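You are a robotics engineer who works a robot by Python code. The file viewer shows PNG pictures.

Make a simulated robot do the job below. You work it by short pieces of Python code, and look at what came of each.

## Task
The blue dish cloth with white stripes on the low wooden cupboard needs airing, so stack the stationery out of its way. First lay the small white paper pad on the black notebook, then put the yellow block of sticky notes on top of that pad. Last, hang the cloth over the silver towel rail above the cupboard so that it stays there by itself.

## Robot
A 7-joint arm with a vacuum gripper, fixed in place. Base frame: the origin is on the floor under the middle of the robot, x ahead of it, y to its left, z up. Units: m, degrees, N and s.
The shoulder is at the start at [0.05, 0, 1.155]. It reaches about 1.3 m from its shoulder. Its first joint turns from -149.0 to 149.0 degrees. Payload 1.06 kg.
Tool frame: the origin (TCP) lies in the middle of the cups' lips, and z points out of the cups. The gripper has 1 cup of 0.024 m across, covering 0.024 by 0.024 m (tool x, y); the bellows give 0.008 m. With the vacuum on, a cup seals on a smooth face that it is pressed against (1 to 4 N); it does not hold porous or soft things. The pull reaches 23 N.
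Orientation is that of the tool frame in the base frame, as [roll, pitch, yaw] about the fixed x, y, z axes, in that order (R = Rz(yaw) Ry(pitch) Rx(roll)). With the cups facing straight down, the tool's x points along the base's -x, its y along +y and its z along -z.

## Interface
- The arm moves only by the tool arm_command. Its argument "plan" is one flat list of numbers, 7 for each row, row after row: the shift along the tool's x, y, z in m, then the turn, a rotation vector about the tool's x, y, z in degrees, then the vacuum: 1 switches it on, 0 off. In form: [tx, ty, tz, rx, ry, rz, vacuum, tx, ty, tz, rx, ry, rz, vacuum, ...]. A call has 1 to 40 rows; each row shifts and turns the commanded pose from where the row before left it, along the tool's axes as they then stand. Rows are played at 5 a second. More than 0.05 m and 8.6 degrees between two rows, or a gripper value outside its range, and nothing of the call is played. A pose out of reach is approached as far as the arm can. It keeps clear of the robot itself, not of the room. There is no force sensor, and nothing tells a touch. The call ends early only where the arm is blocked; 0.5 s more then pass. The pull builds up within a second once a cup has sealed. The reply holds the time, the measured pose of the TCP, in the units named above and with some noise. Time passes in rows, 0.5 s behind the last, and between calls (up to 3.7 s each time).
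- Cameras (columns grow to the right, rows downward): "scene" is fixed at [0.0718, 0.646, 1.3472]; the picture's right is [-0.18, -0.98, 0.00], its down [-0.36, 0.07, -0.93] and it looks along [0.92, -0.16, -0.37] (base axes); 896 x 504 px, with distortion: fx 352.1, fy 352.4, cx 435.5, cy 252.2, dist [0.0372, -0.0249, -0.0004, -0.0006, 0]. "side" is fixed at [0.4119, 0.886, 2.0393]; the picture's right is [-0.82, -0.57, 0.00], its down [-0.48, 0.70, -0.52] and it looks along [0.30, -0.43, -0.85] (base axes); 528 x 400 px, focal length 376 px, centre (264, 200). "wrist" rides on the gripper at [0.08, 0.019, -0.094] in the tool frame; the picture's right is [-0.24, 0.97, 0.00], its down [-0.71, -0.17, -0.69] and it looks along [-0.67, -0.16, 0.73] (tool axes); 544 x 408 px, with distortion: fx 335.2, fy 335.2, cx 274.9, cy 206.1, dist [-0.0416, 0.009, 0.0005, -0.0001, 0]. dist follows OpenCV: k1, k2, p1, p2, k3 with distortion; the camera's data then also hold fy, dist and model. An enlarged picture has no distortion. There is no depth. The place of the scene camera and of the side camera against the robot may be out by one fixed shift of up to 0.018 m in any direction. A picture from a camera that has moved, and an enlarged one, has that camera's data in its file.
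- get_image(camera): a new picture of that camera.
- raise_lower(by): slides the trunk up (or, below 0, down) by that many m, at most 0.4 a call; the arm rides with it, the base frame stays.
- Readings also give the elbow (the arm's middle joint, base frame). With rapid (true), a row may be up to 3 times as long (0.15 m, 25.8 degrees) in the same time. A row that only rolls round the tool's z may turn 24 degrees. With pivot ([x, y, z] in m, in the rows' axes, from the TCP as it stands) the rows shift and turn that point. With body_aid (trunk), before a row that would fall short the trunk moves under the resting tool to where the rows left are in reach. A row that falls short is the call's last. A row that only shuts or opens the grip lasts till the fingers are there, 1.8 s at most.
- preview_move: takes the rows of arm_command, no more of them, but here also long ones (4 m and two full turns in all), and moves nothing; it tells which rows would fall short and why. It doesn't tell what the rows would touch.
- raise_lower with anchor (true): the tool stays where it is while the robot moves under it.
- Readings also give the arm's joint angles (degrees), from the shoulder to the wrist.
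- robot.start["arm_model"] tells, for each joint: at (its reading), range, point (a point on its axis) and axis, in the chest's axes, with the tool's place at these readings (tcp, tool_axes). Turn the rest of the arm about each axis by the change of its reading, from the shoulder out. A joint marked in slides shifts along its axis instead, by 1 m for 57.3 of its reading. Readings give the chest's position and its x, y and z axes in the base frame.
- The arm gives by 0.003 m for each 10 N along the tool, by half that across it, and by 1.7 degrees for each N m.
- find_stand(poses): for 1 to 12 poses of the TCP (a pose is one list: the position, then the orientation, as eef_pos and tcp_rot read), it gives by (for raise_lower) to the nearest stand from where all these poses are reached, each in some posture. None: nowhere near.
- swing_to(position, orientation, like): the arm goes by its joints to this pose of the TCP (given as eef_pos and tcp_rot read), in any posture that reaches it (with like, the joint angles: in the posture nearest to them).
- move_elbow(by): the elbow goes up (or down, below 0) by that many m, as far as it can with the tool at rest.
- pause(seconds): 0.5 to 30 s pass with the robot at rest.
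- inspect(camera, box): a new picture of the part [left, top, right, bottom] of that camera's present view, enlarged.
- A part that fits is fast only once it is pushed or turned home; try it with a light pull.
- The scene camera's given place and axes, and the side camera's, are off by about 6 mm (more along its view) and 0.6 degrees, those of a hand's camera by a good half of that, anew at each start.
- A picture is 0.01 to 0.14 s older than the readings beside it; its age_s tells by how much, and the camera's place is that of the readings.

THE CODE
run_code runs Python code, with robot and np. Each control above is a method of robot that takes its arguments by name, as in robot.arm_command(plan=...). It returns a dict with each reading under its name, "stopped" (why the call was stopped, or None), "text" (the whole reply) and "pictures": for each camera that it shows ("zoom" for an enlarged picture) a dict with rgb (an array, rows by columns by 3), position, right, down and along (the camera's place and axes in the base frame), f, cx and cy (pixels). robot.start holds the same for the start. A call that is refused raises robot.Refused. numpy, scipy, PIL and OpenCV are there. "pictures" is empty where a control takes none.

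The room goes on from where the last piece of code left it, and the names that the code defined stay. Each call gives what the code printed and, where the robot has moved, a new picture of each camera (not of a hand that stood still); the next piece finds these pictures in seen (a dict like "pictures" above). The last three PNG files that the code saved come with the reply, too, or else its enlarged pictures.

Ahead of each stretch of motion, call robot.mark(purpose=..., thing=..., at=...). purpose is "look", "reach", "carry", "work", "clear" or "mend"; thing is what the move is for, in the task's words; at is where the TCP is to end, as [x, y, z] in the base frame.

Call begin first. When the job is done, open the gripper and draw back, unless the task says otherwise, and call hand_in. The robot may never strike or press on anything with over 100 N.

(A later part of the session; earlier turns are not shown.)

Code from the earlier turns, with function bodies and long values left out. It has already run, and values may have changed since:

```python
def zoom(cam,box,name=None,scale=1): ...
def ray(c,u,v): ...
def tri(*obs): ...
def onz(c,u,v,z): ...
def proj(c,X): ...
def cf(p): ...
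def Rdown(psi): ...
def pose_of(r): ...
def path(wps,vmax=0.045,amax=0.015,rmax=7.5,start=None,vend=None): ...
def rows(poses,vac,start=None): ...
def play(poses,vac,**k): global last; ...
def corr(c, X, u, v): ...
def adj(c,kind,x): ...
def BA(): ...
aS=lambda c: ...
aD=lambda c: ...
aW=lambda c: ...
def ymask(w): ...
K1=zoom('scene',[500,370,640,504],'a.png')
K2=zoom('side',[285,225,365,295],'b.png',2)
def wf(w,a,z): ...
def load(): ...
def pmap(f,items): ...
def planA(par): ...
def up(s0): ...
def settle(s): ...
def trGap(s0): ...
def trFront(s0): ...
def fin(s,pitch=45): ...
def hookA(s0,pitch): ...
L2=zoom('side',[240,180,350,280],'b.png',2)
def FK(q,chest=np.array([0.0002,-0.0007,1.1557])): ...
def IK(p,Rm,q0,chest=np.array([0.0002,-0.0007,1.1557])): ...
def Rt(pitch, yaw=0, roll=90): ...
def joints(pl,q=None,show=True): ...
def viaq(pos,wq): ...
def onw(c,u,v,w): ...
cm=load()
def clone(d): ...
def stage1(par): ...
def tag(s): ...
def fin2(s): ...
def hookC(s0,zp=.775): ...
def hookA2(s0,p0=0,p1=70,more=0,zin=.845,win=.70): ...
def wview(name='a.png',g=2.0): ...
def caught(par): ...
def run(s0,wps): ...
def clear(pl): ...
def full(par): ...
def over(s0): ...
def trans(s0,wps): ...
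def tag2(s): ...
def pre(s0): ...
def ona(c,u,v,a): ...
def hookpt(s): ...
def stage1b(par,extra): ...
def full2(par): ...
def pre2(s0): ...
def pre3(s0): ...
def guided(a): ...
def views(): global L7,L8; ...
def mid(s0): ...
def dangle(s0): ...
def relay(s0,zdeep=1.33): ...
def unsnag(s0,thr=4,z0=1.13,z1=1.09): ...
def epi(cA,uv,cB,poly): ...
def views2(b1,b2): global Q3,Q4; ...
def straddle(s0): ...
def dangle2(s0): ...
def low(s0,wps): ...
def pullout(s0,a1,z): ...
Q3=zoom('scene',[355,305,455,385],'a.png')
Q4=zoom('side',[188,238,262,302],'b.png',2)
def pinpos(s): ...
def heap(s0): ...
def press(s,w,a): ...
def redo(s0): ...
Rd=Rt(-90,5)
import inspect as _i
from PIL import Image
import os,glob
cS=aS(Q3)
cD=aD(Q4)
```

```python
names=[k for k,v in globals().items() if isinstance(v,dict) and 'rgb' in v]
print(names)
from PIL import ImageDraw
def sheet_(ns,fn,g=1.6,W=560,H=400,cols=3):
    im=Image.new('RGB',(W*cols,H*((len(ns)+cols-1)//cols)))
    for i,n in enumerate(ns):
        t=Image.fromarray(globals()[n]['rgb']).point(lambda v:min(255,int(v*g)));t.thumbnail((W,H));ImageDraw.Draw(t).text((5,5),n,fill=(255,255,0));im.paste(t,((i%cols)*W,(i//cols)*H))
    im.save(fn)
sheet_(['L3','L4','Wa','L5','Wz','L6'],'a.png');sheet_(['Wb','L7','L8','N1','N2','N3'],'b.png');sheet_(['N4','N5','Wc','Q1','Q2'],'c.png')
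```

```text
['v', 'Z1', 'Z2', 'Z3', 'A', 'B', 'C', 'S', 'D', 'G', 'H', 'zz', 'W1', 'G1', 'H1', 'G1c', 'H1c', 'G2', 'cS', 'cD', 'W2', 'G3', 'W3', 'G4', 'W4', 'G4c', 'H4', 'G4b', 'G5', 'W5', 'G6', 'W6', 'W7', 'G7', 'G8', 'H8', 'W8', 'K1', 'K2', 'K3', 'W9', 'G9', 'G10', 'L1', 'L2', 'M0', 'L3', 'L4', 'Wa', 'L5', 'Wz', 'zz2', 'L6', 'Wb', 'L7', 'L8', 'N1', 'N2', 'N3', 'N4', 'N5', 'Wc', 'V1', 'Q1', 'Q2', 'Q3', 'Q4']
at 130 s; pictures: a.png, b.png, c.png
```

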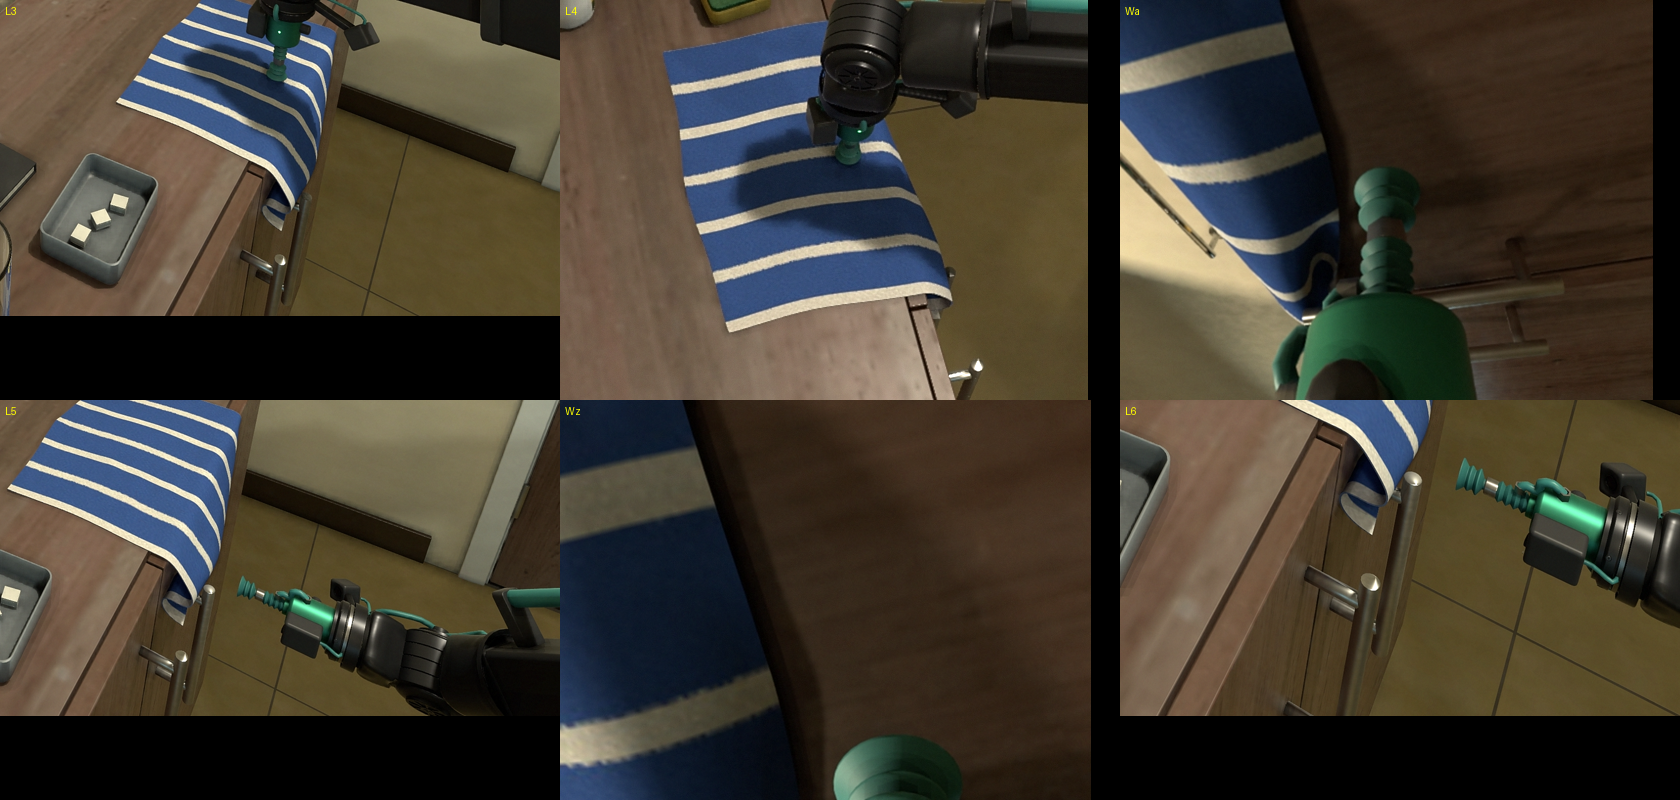

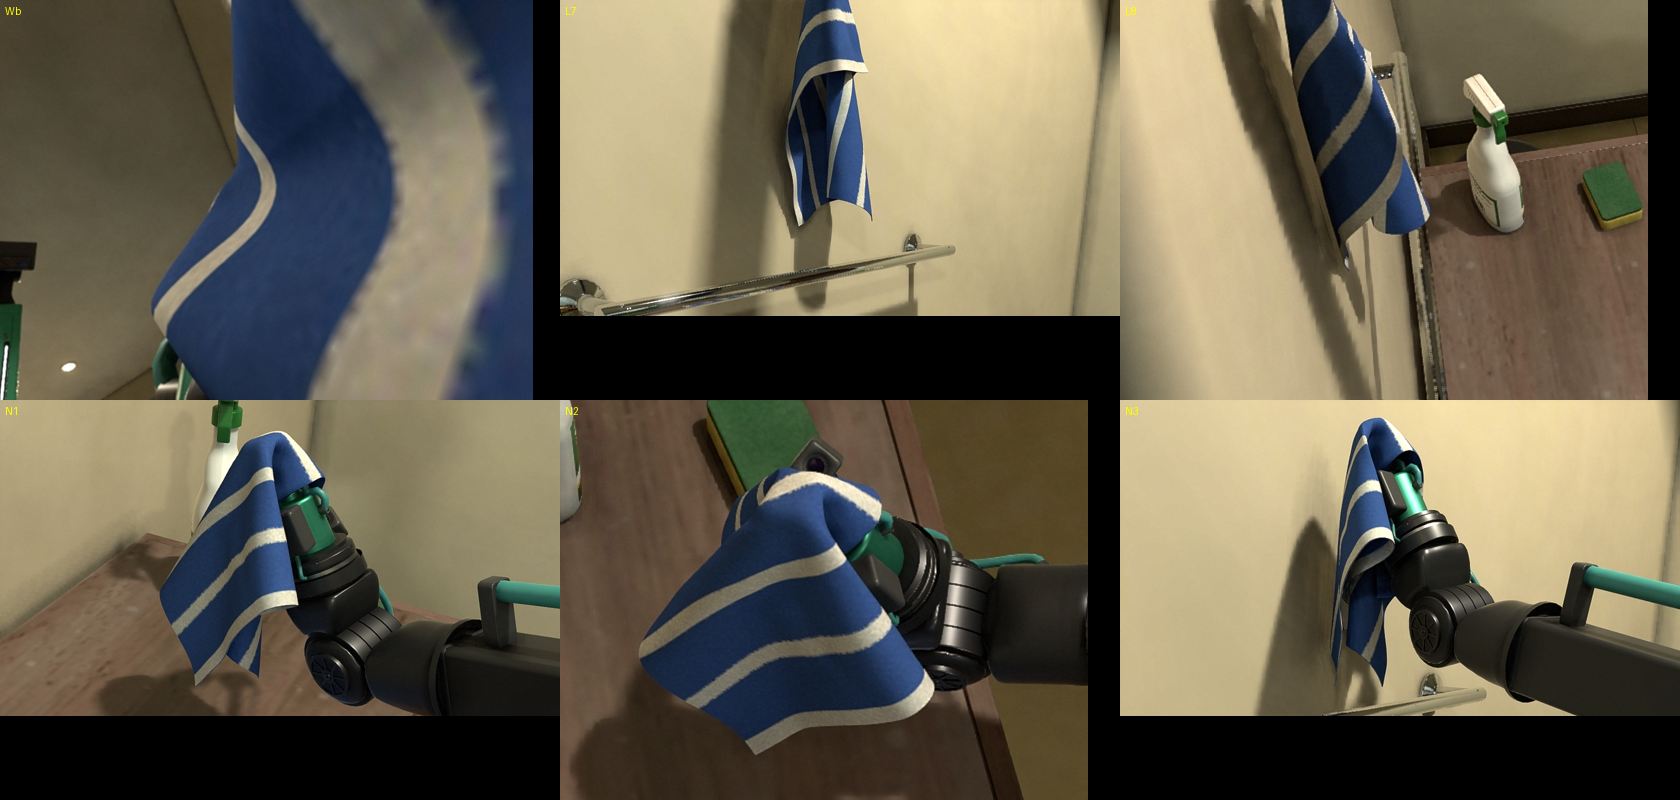

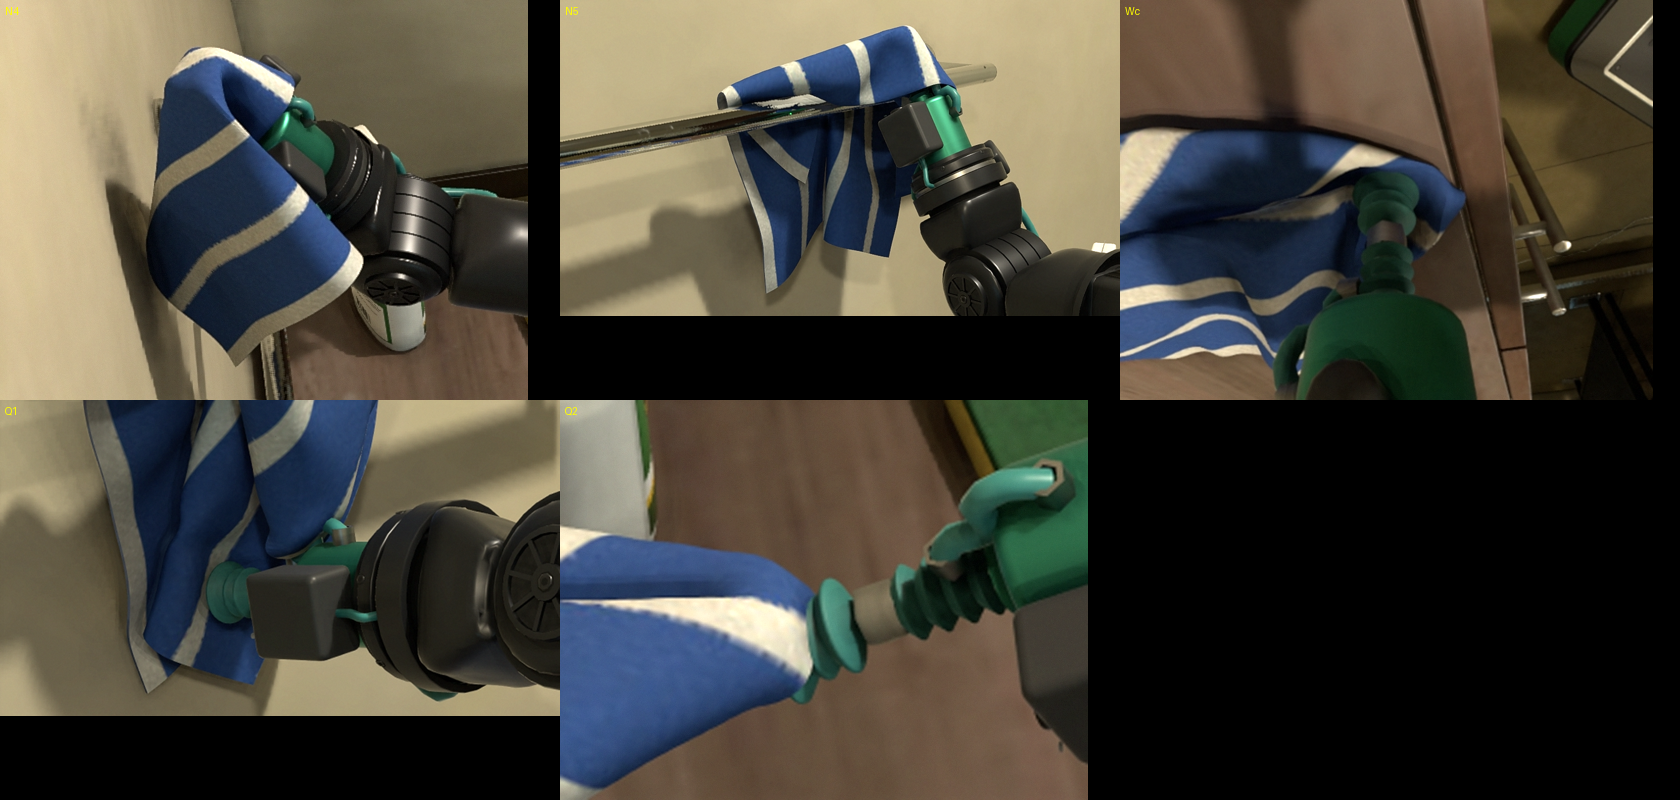

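```python
pl=path([(wf(.662,.32,.825),Rd),(wf(.70,.319,.848),Rd),(wf(.80,.315,.852),Rd),(wf(.832,.313,.835),Rd),(wf(.834,.313,.802),Rd)],vmax=.04,amax=.012,vend=.006)
js=joints(pl,show=False);print(np.round(js[-1]),clear(pl))
robot.mark(purpose='mend',thing='blue dish cloth',at=[float(x) for x in pl[-1][0]])
r=play(pl,0)
views2([440,300,580,385],[222,190,322,262]);Wc=wview('c.png')
```

```text
[ -26.   79.   12.   10.    0.  -79. -104.] [0.039  0.174  0.2135]
n 9 stopped None pos [0.8109 0.3684 0.8033] err [-0.0002 -0.      0.0013] ang 0.33 joints [-25.9, 79.4, 11.1, 10.8, -0.2, -79.3, -103.9] chest [0.0001, -0.0006, 1.1558]
at 132 s; pictures: scene, wrist, side, a.png, b.png, c.png
```

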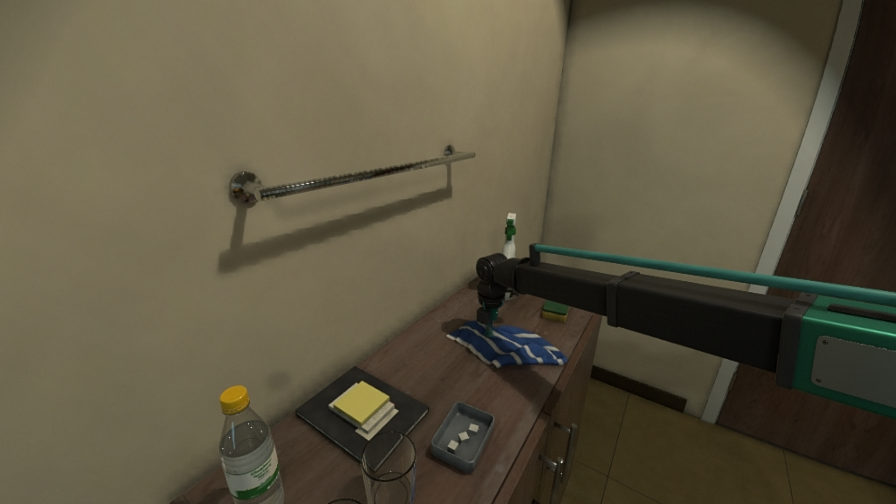

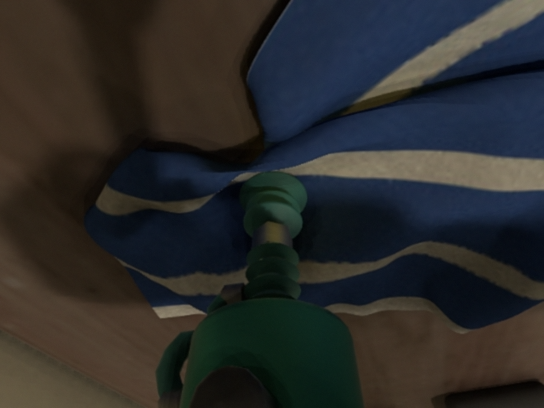

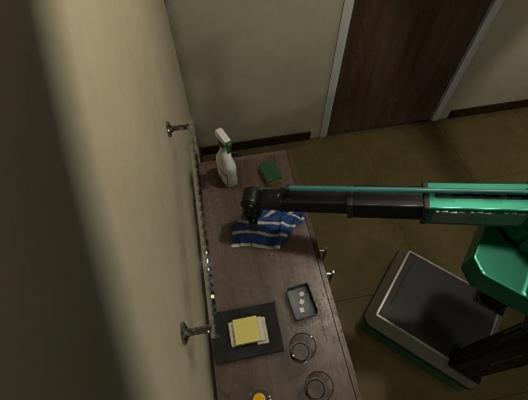

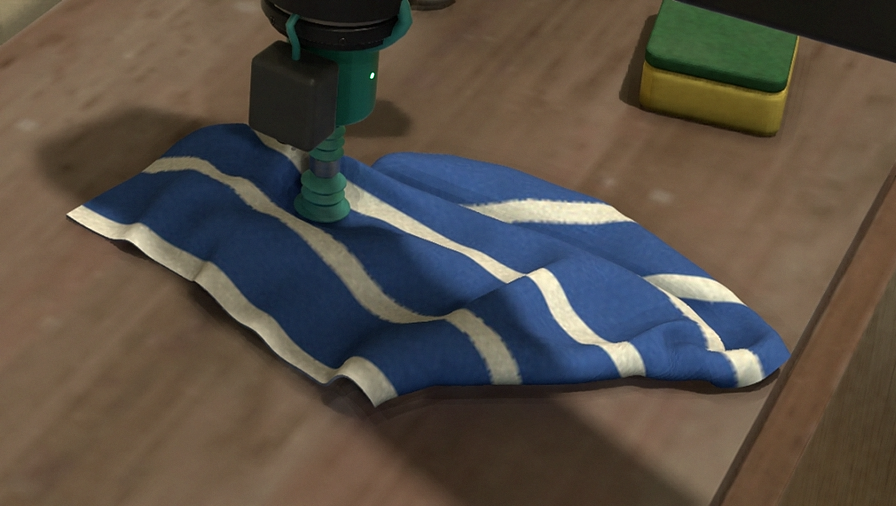

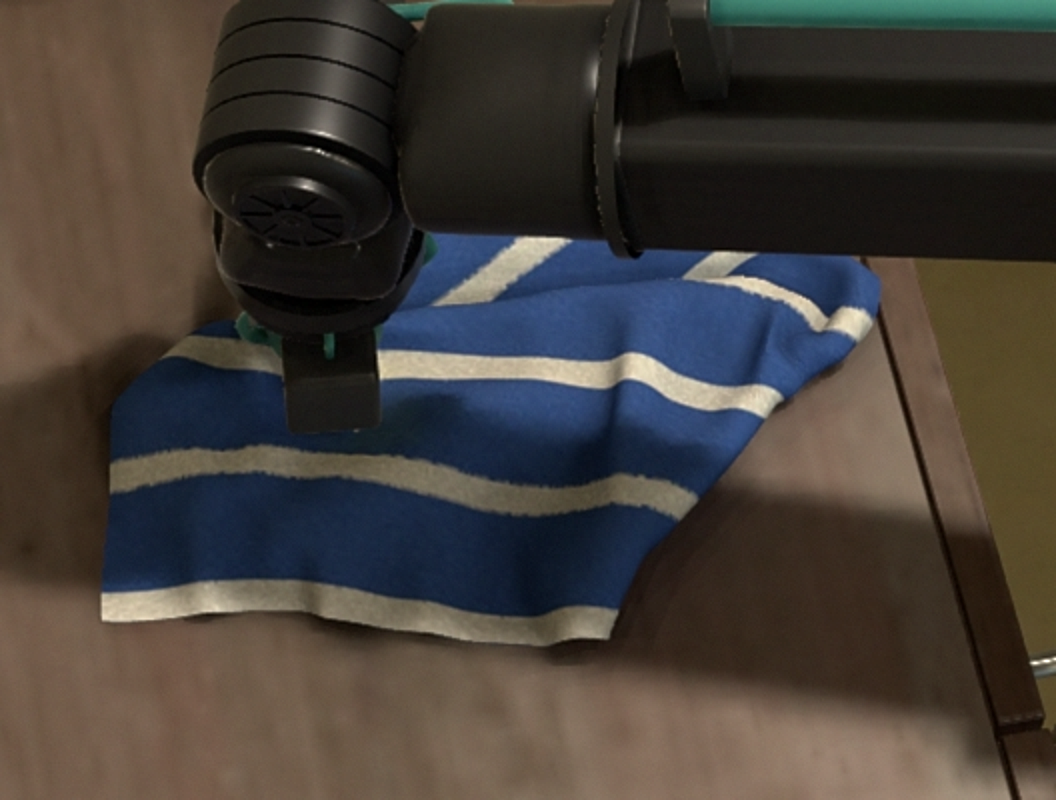

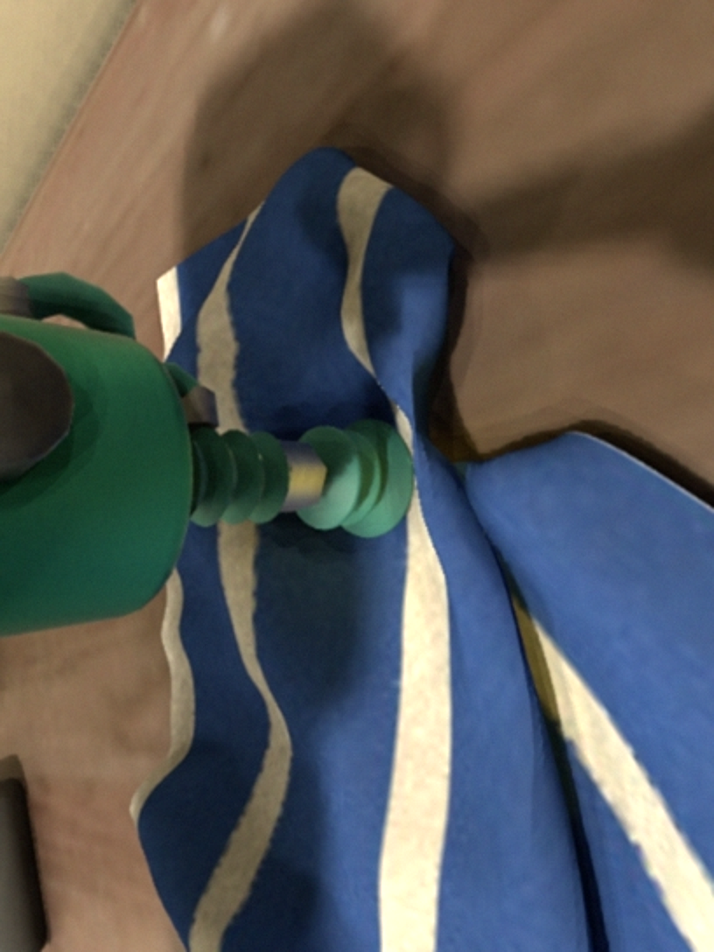

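```python
pl=path([(wf(.725,.313,.802),Rd)],vmax=.017,amax=.007)
robot.mark(purpose='mend',thing='blue dish cloth',at=[float(x) for x in pl[-1][0]])
r=play(pl,0)
views2([460,310,620,420],[240,180,350,262]);Wc=wview('c.png')
```

```text
n 8 stopped None pos [0.7346 0.2918 0.8029] err [0.0006 0.0005 0.0009] ang 0.33 joints [-23.1, 77.9, 8.2, 7.9, -0.2, -77.9, -106.6] chest [0.0001, -0.0006, 1.1557]
at 135 s; pictures: scene, wrist, side, a.png, b.png, c.png
```

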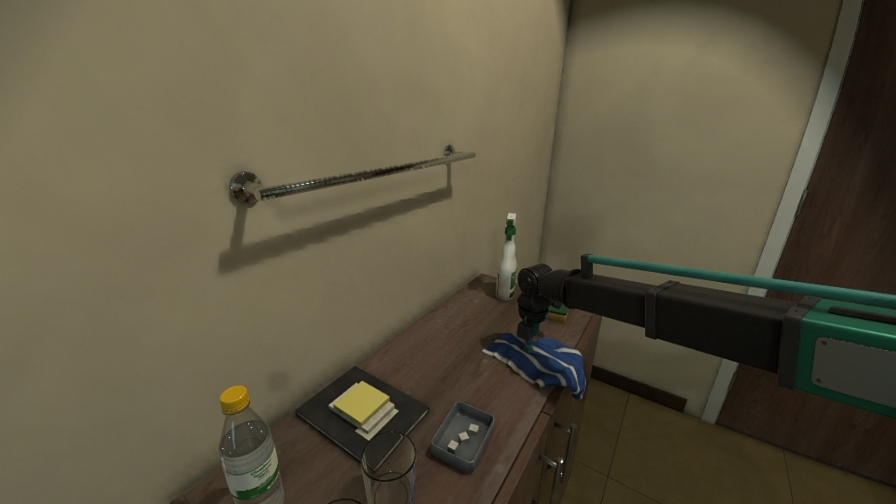

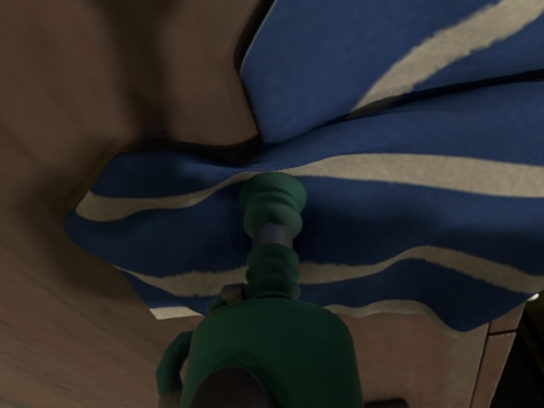

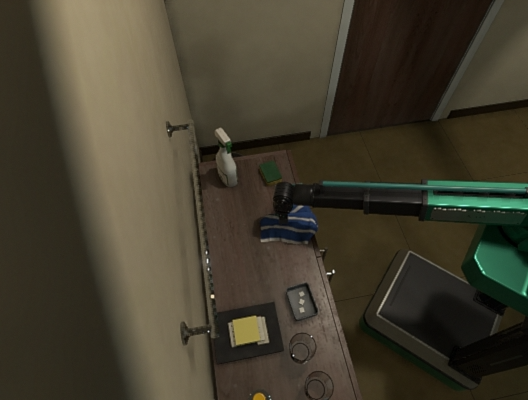

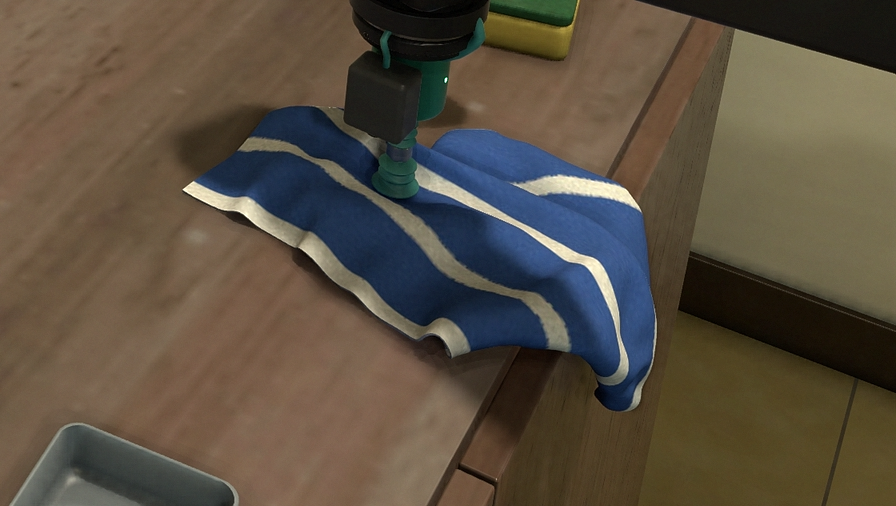

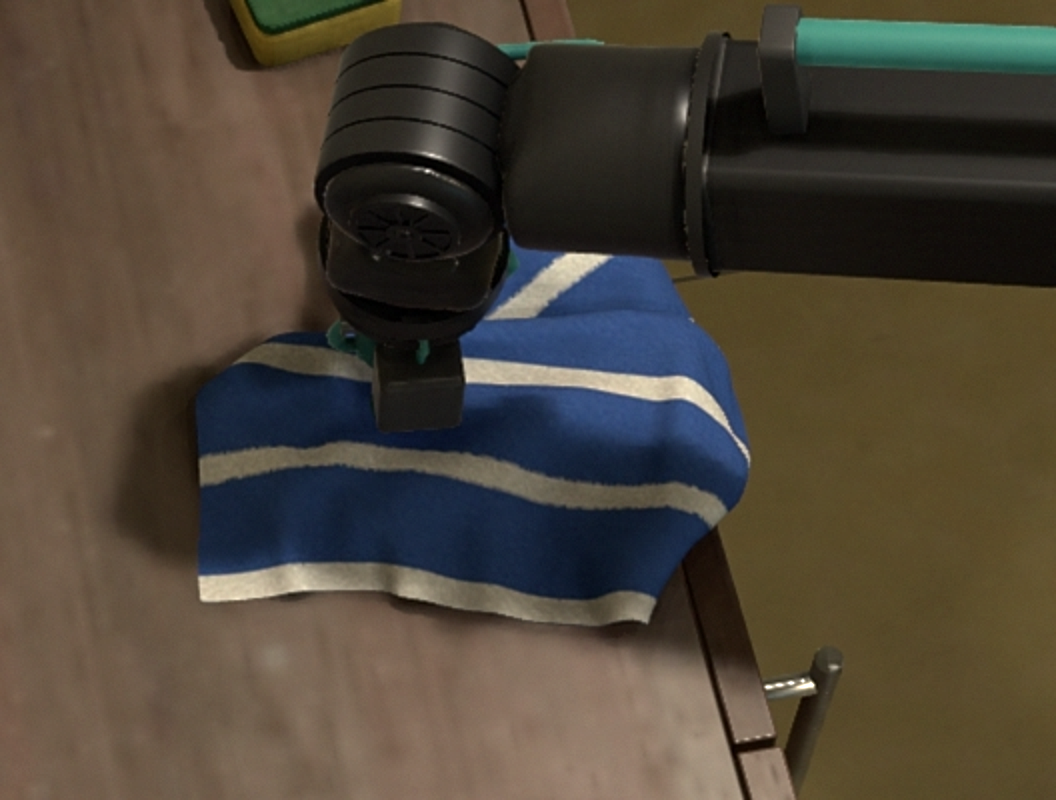

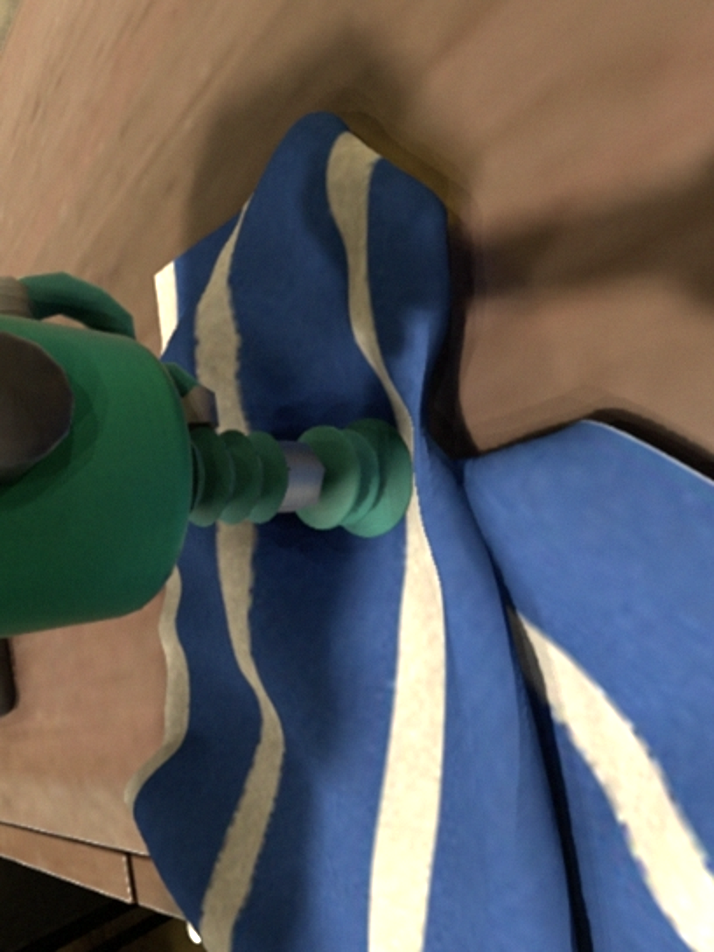

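```python
pl=path([(wf(.648,.32,.802),Rd)],vmax=.015,amax=.007)
robot.mark(purpose='mend',thing='blue dish cloth',at=[float(x) for x in pl[-1][0]])
r=play(pl,0)
views2([480,320,640,450],[255,180,365,262]);Wc=wview('c.png')
```

```text
n 7 stopped None pos [0.6862 0.2324 0.8024] err [0.0017 0.0005 0.0004] ang 0.33 joints [-20.1, 76.7, 6.3, 6.0, -0.1, -76.7, -109.6] chest [0.0001, -0.0006, 1.1557]
at 137 s; pictures: scene, wrist, side, a.png, b.png, c.png
```

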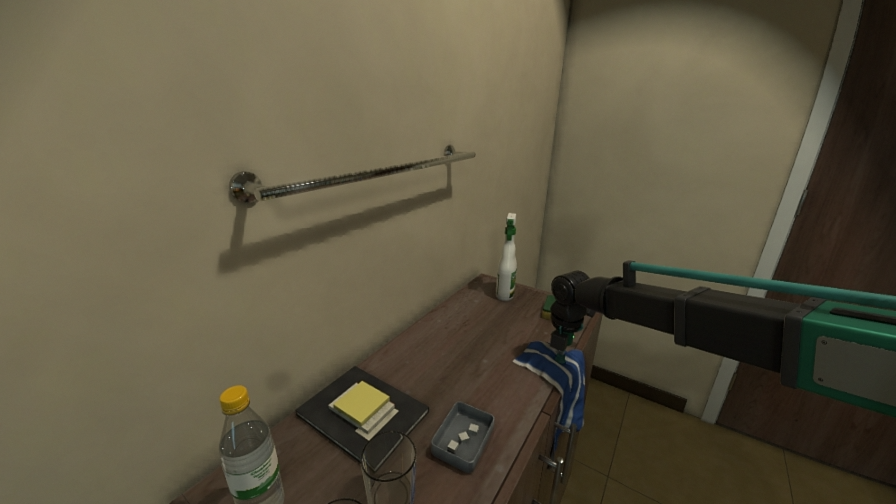

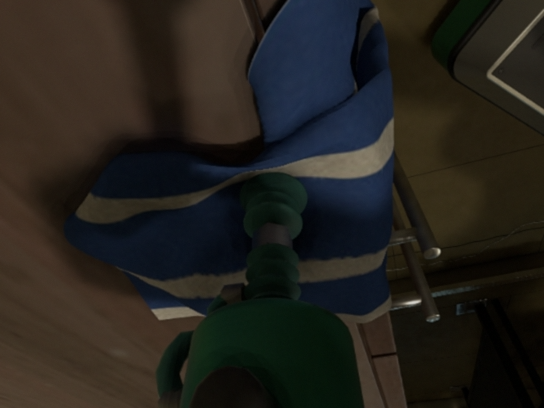

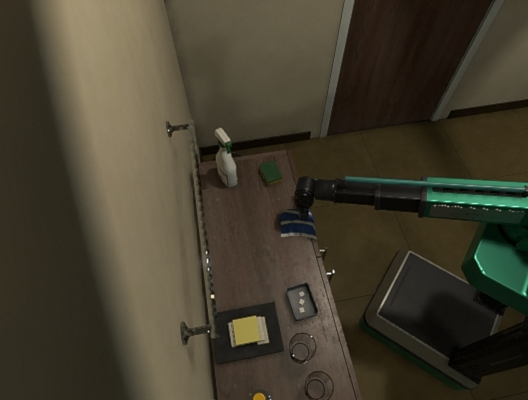

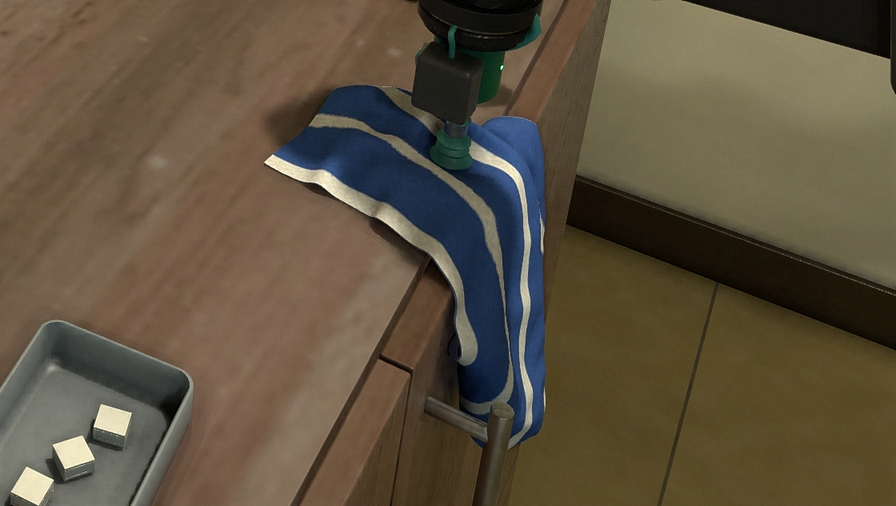

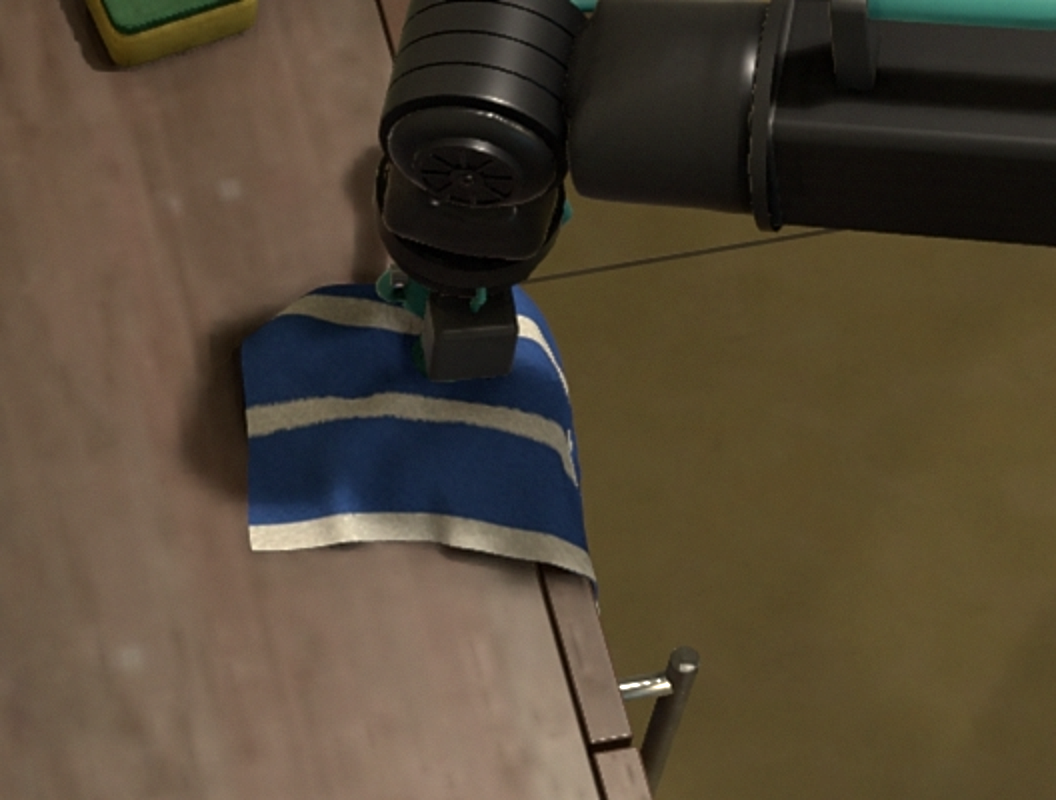

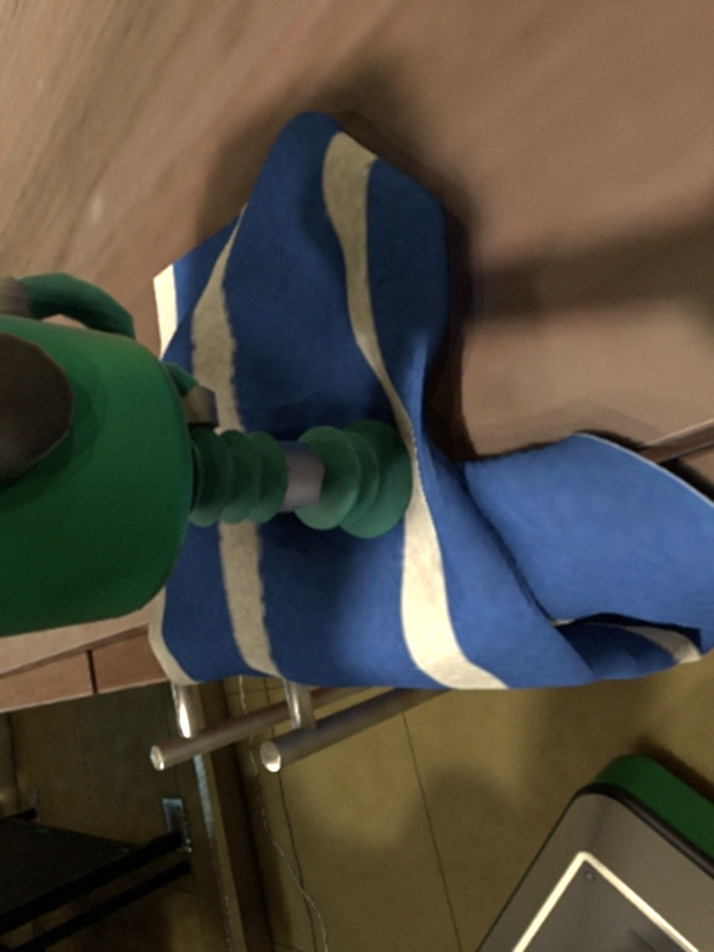

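```python
Q3=zoom('scene',[535,365,615,445],'a.png',1.5);Image.open('a.png').point(lambda v:min(255,int(v*2))).save('a.png')
Wz=zoom('wrist',[200,0,440,180],'b.png',1.8);Image.open('b.png').point(lambda v:min(255,int(v*2.2))).save('b.png')
cS=aS(Q3)
```

```text
at 138 s; pictures: a.png, b.png
```

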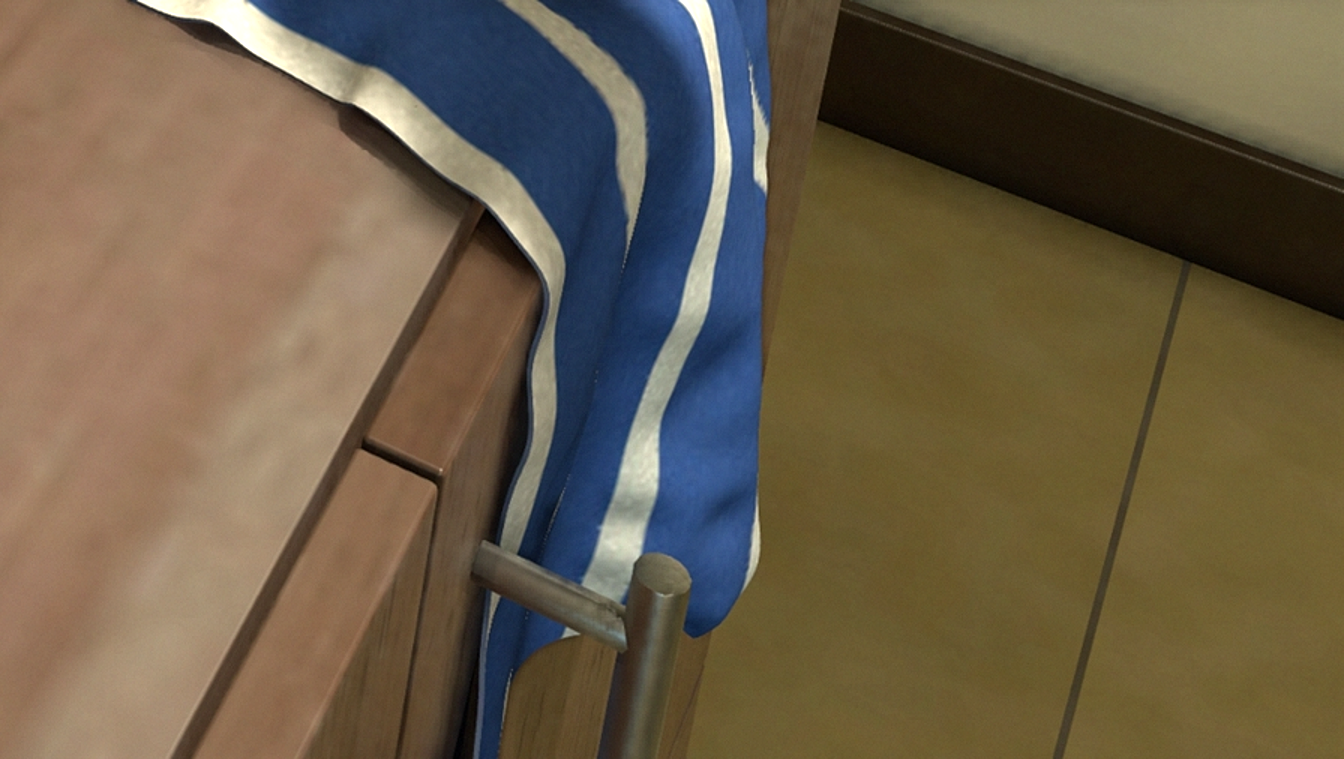

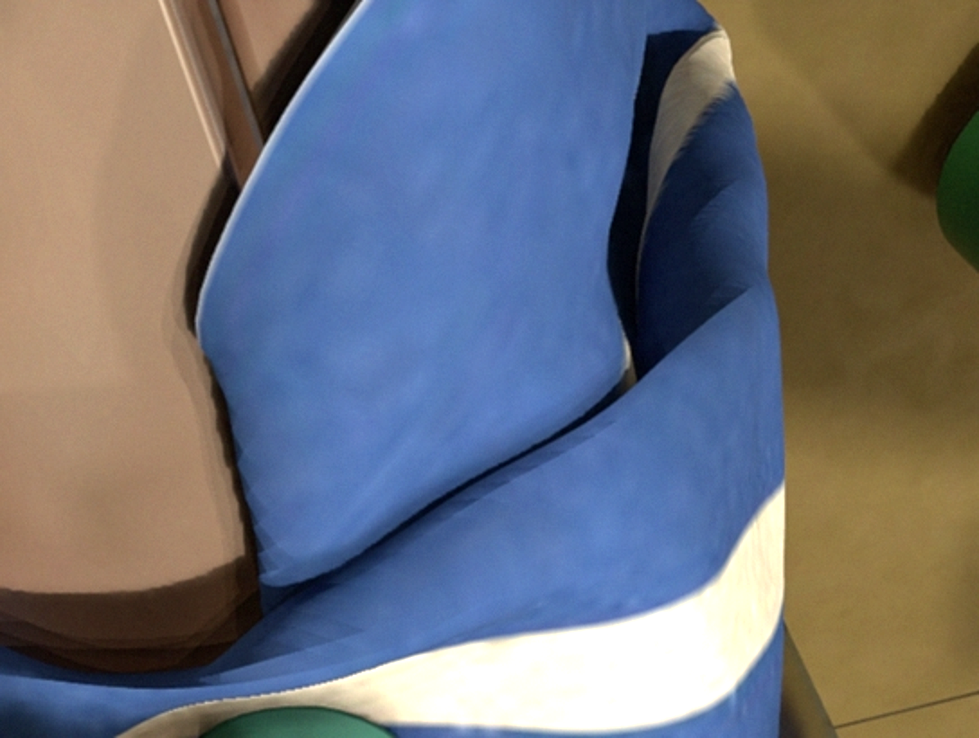

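```python
Q3=zoom('scene',[490,335,650,470],'a.png',1.6);Image.open('a.png').point(lambda v:min(255,int(v*2))).save('a.png')
Q4=zoom('side',[260,190,345,255],'b.png',2);Image.open('b.png').point(lambda v:min(255,int(v*1.8))).save('b.png')
Wc=wview('c.png')
```

```text
at 138 s; pictures: a.png, b.png, c.png
```

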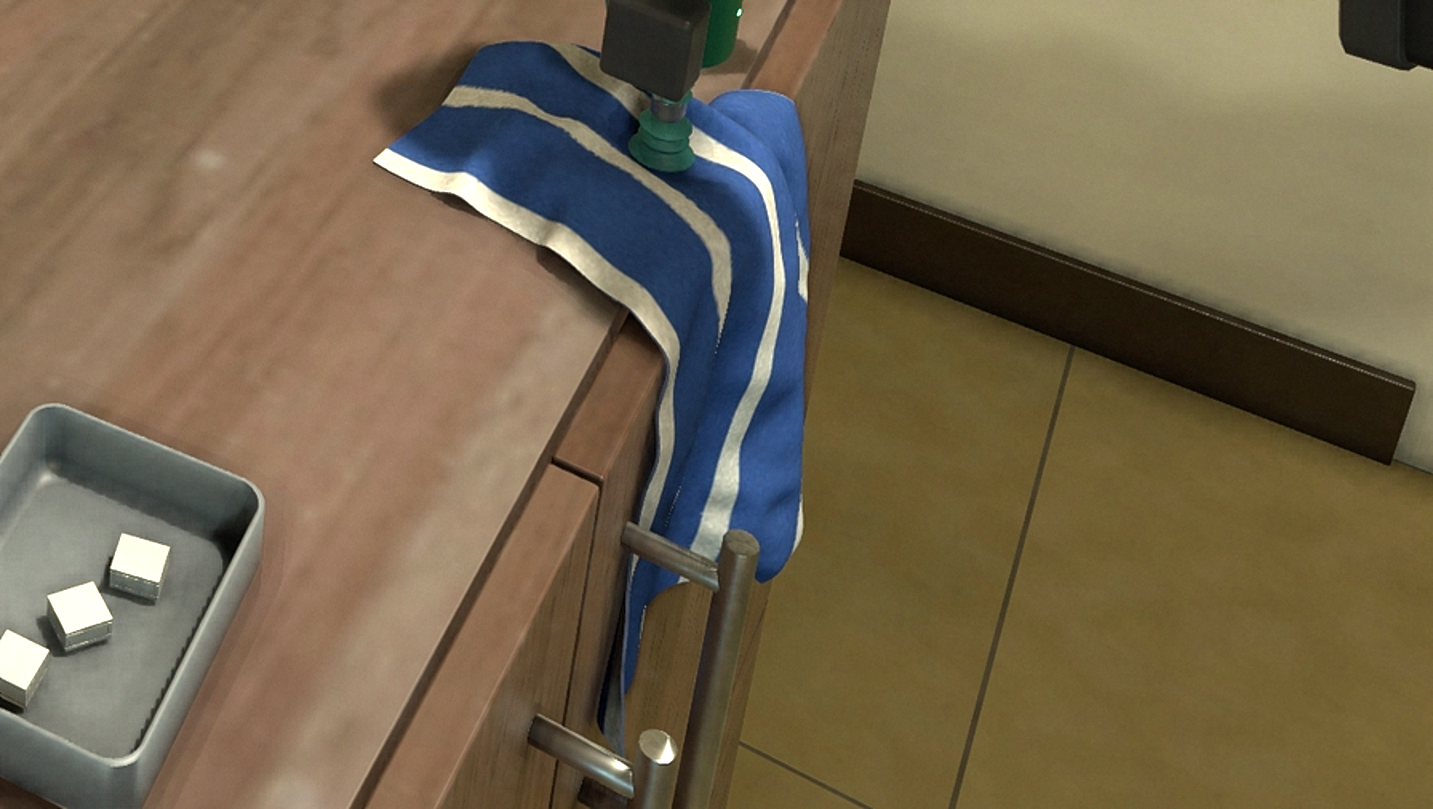

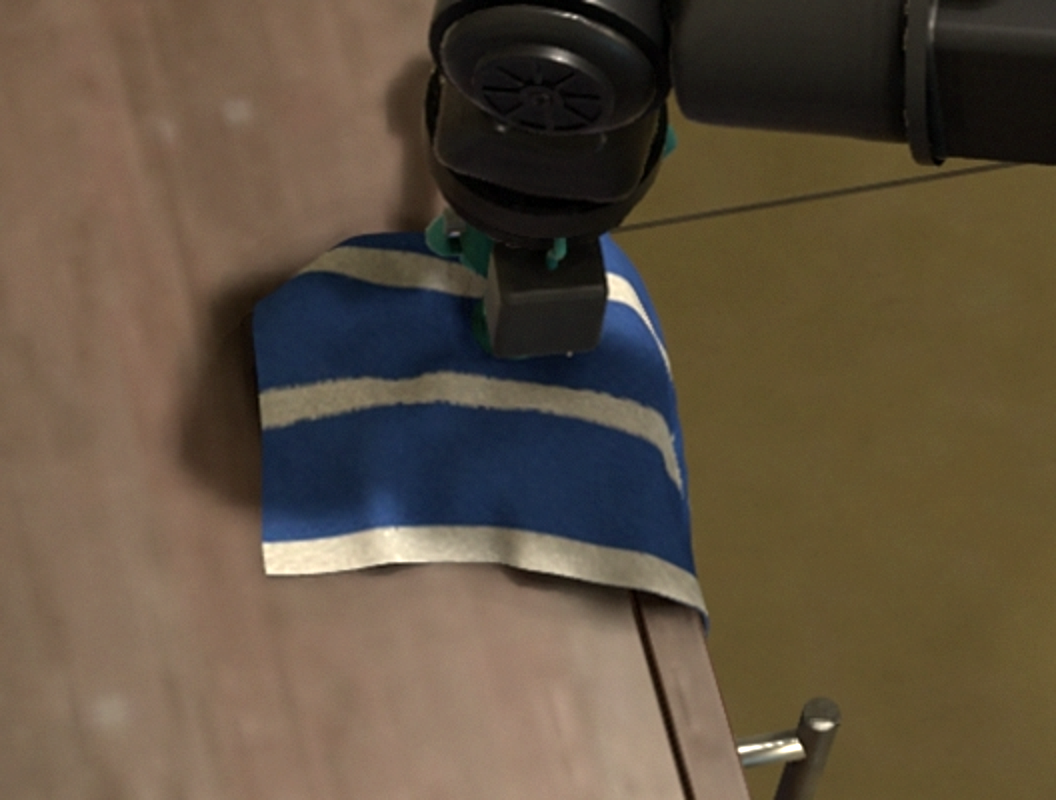

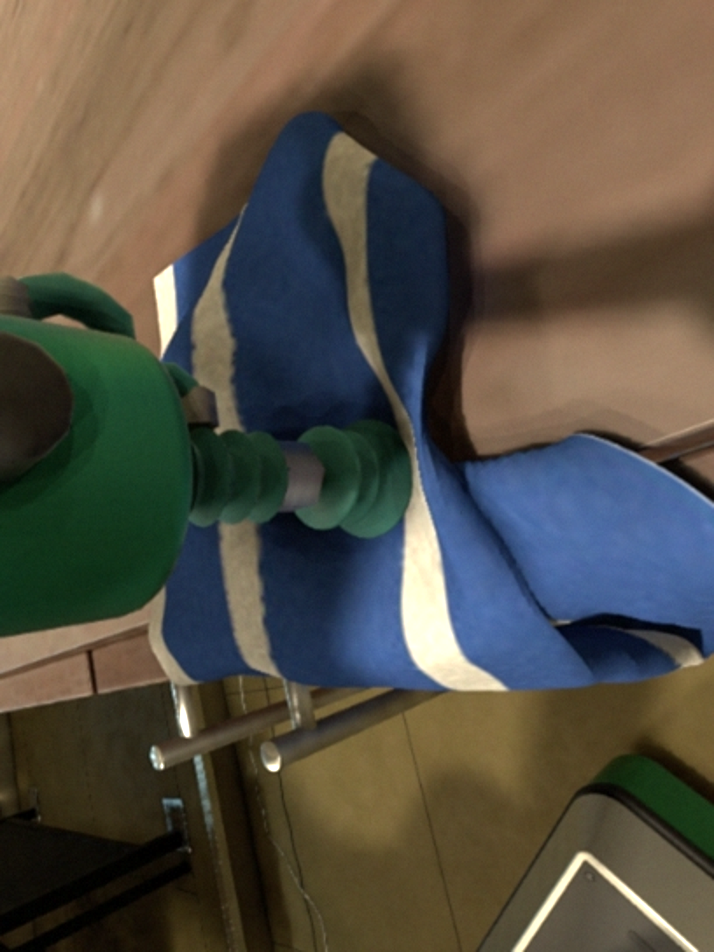

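```python
pl=path([(wf(.82,.32,.802),Rd)],vmax=.02,amax=.007)
robot.mark(purpose='mend',thing='blue dish cloth',at=[float(x) for x in pl[-1][0]])
r=play(pl,0)
views2([445,300,605,410],[222,180,332,262]);Wc=wview('c.png')
```

```text
n 11 stopped None pos [0.8087 0.3537 0.8028] err [0.0026 0.0001 0.0008] ang 0.33 joints [-25.1, 79.2, 10.8, 10.5, -0.2, -79.2, -104.7] chest [0.0001, -0.0006, 1.1557]
at 140 s; pictures: scene, wrist, side, a.png, b.png, c.png
```

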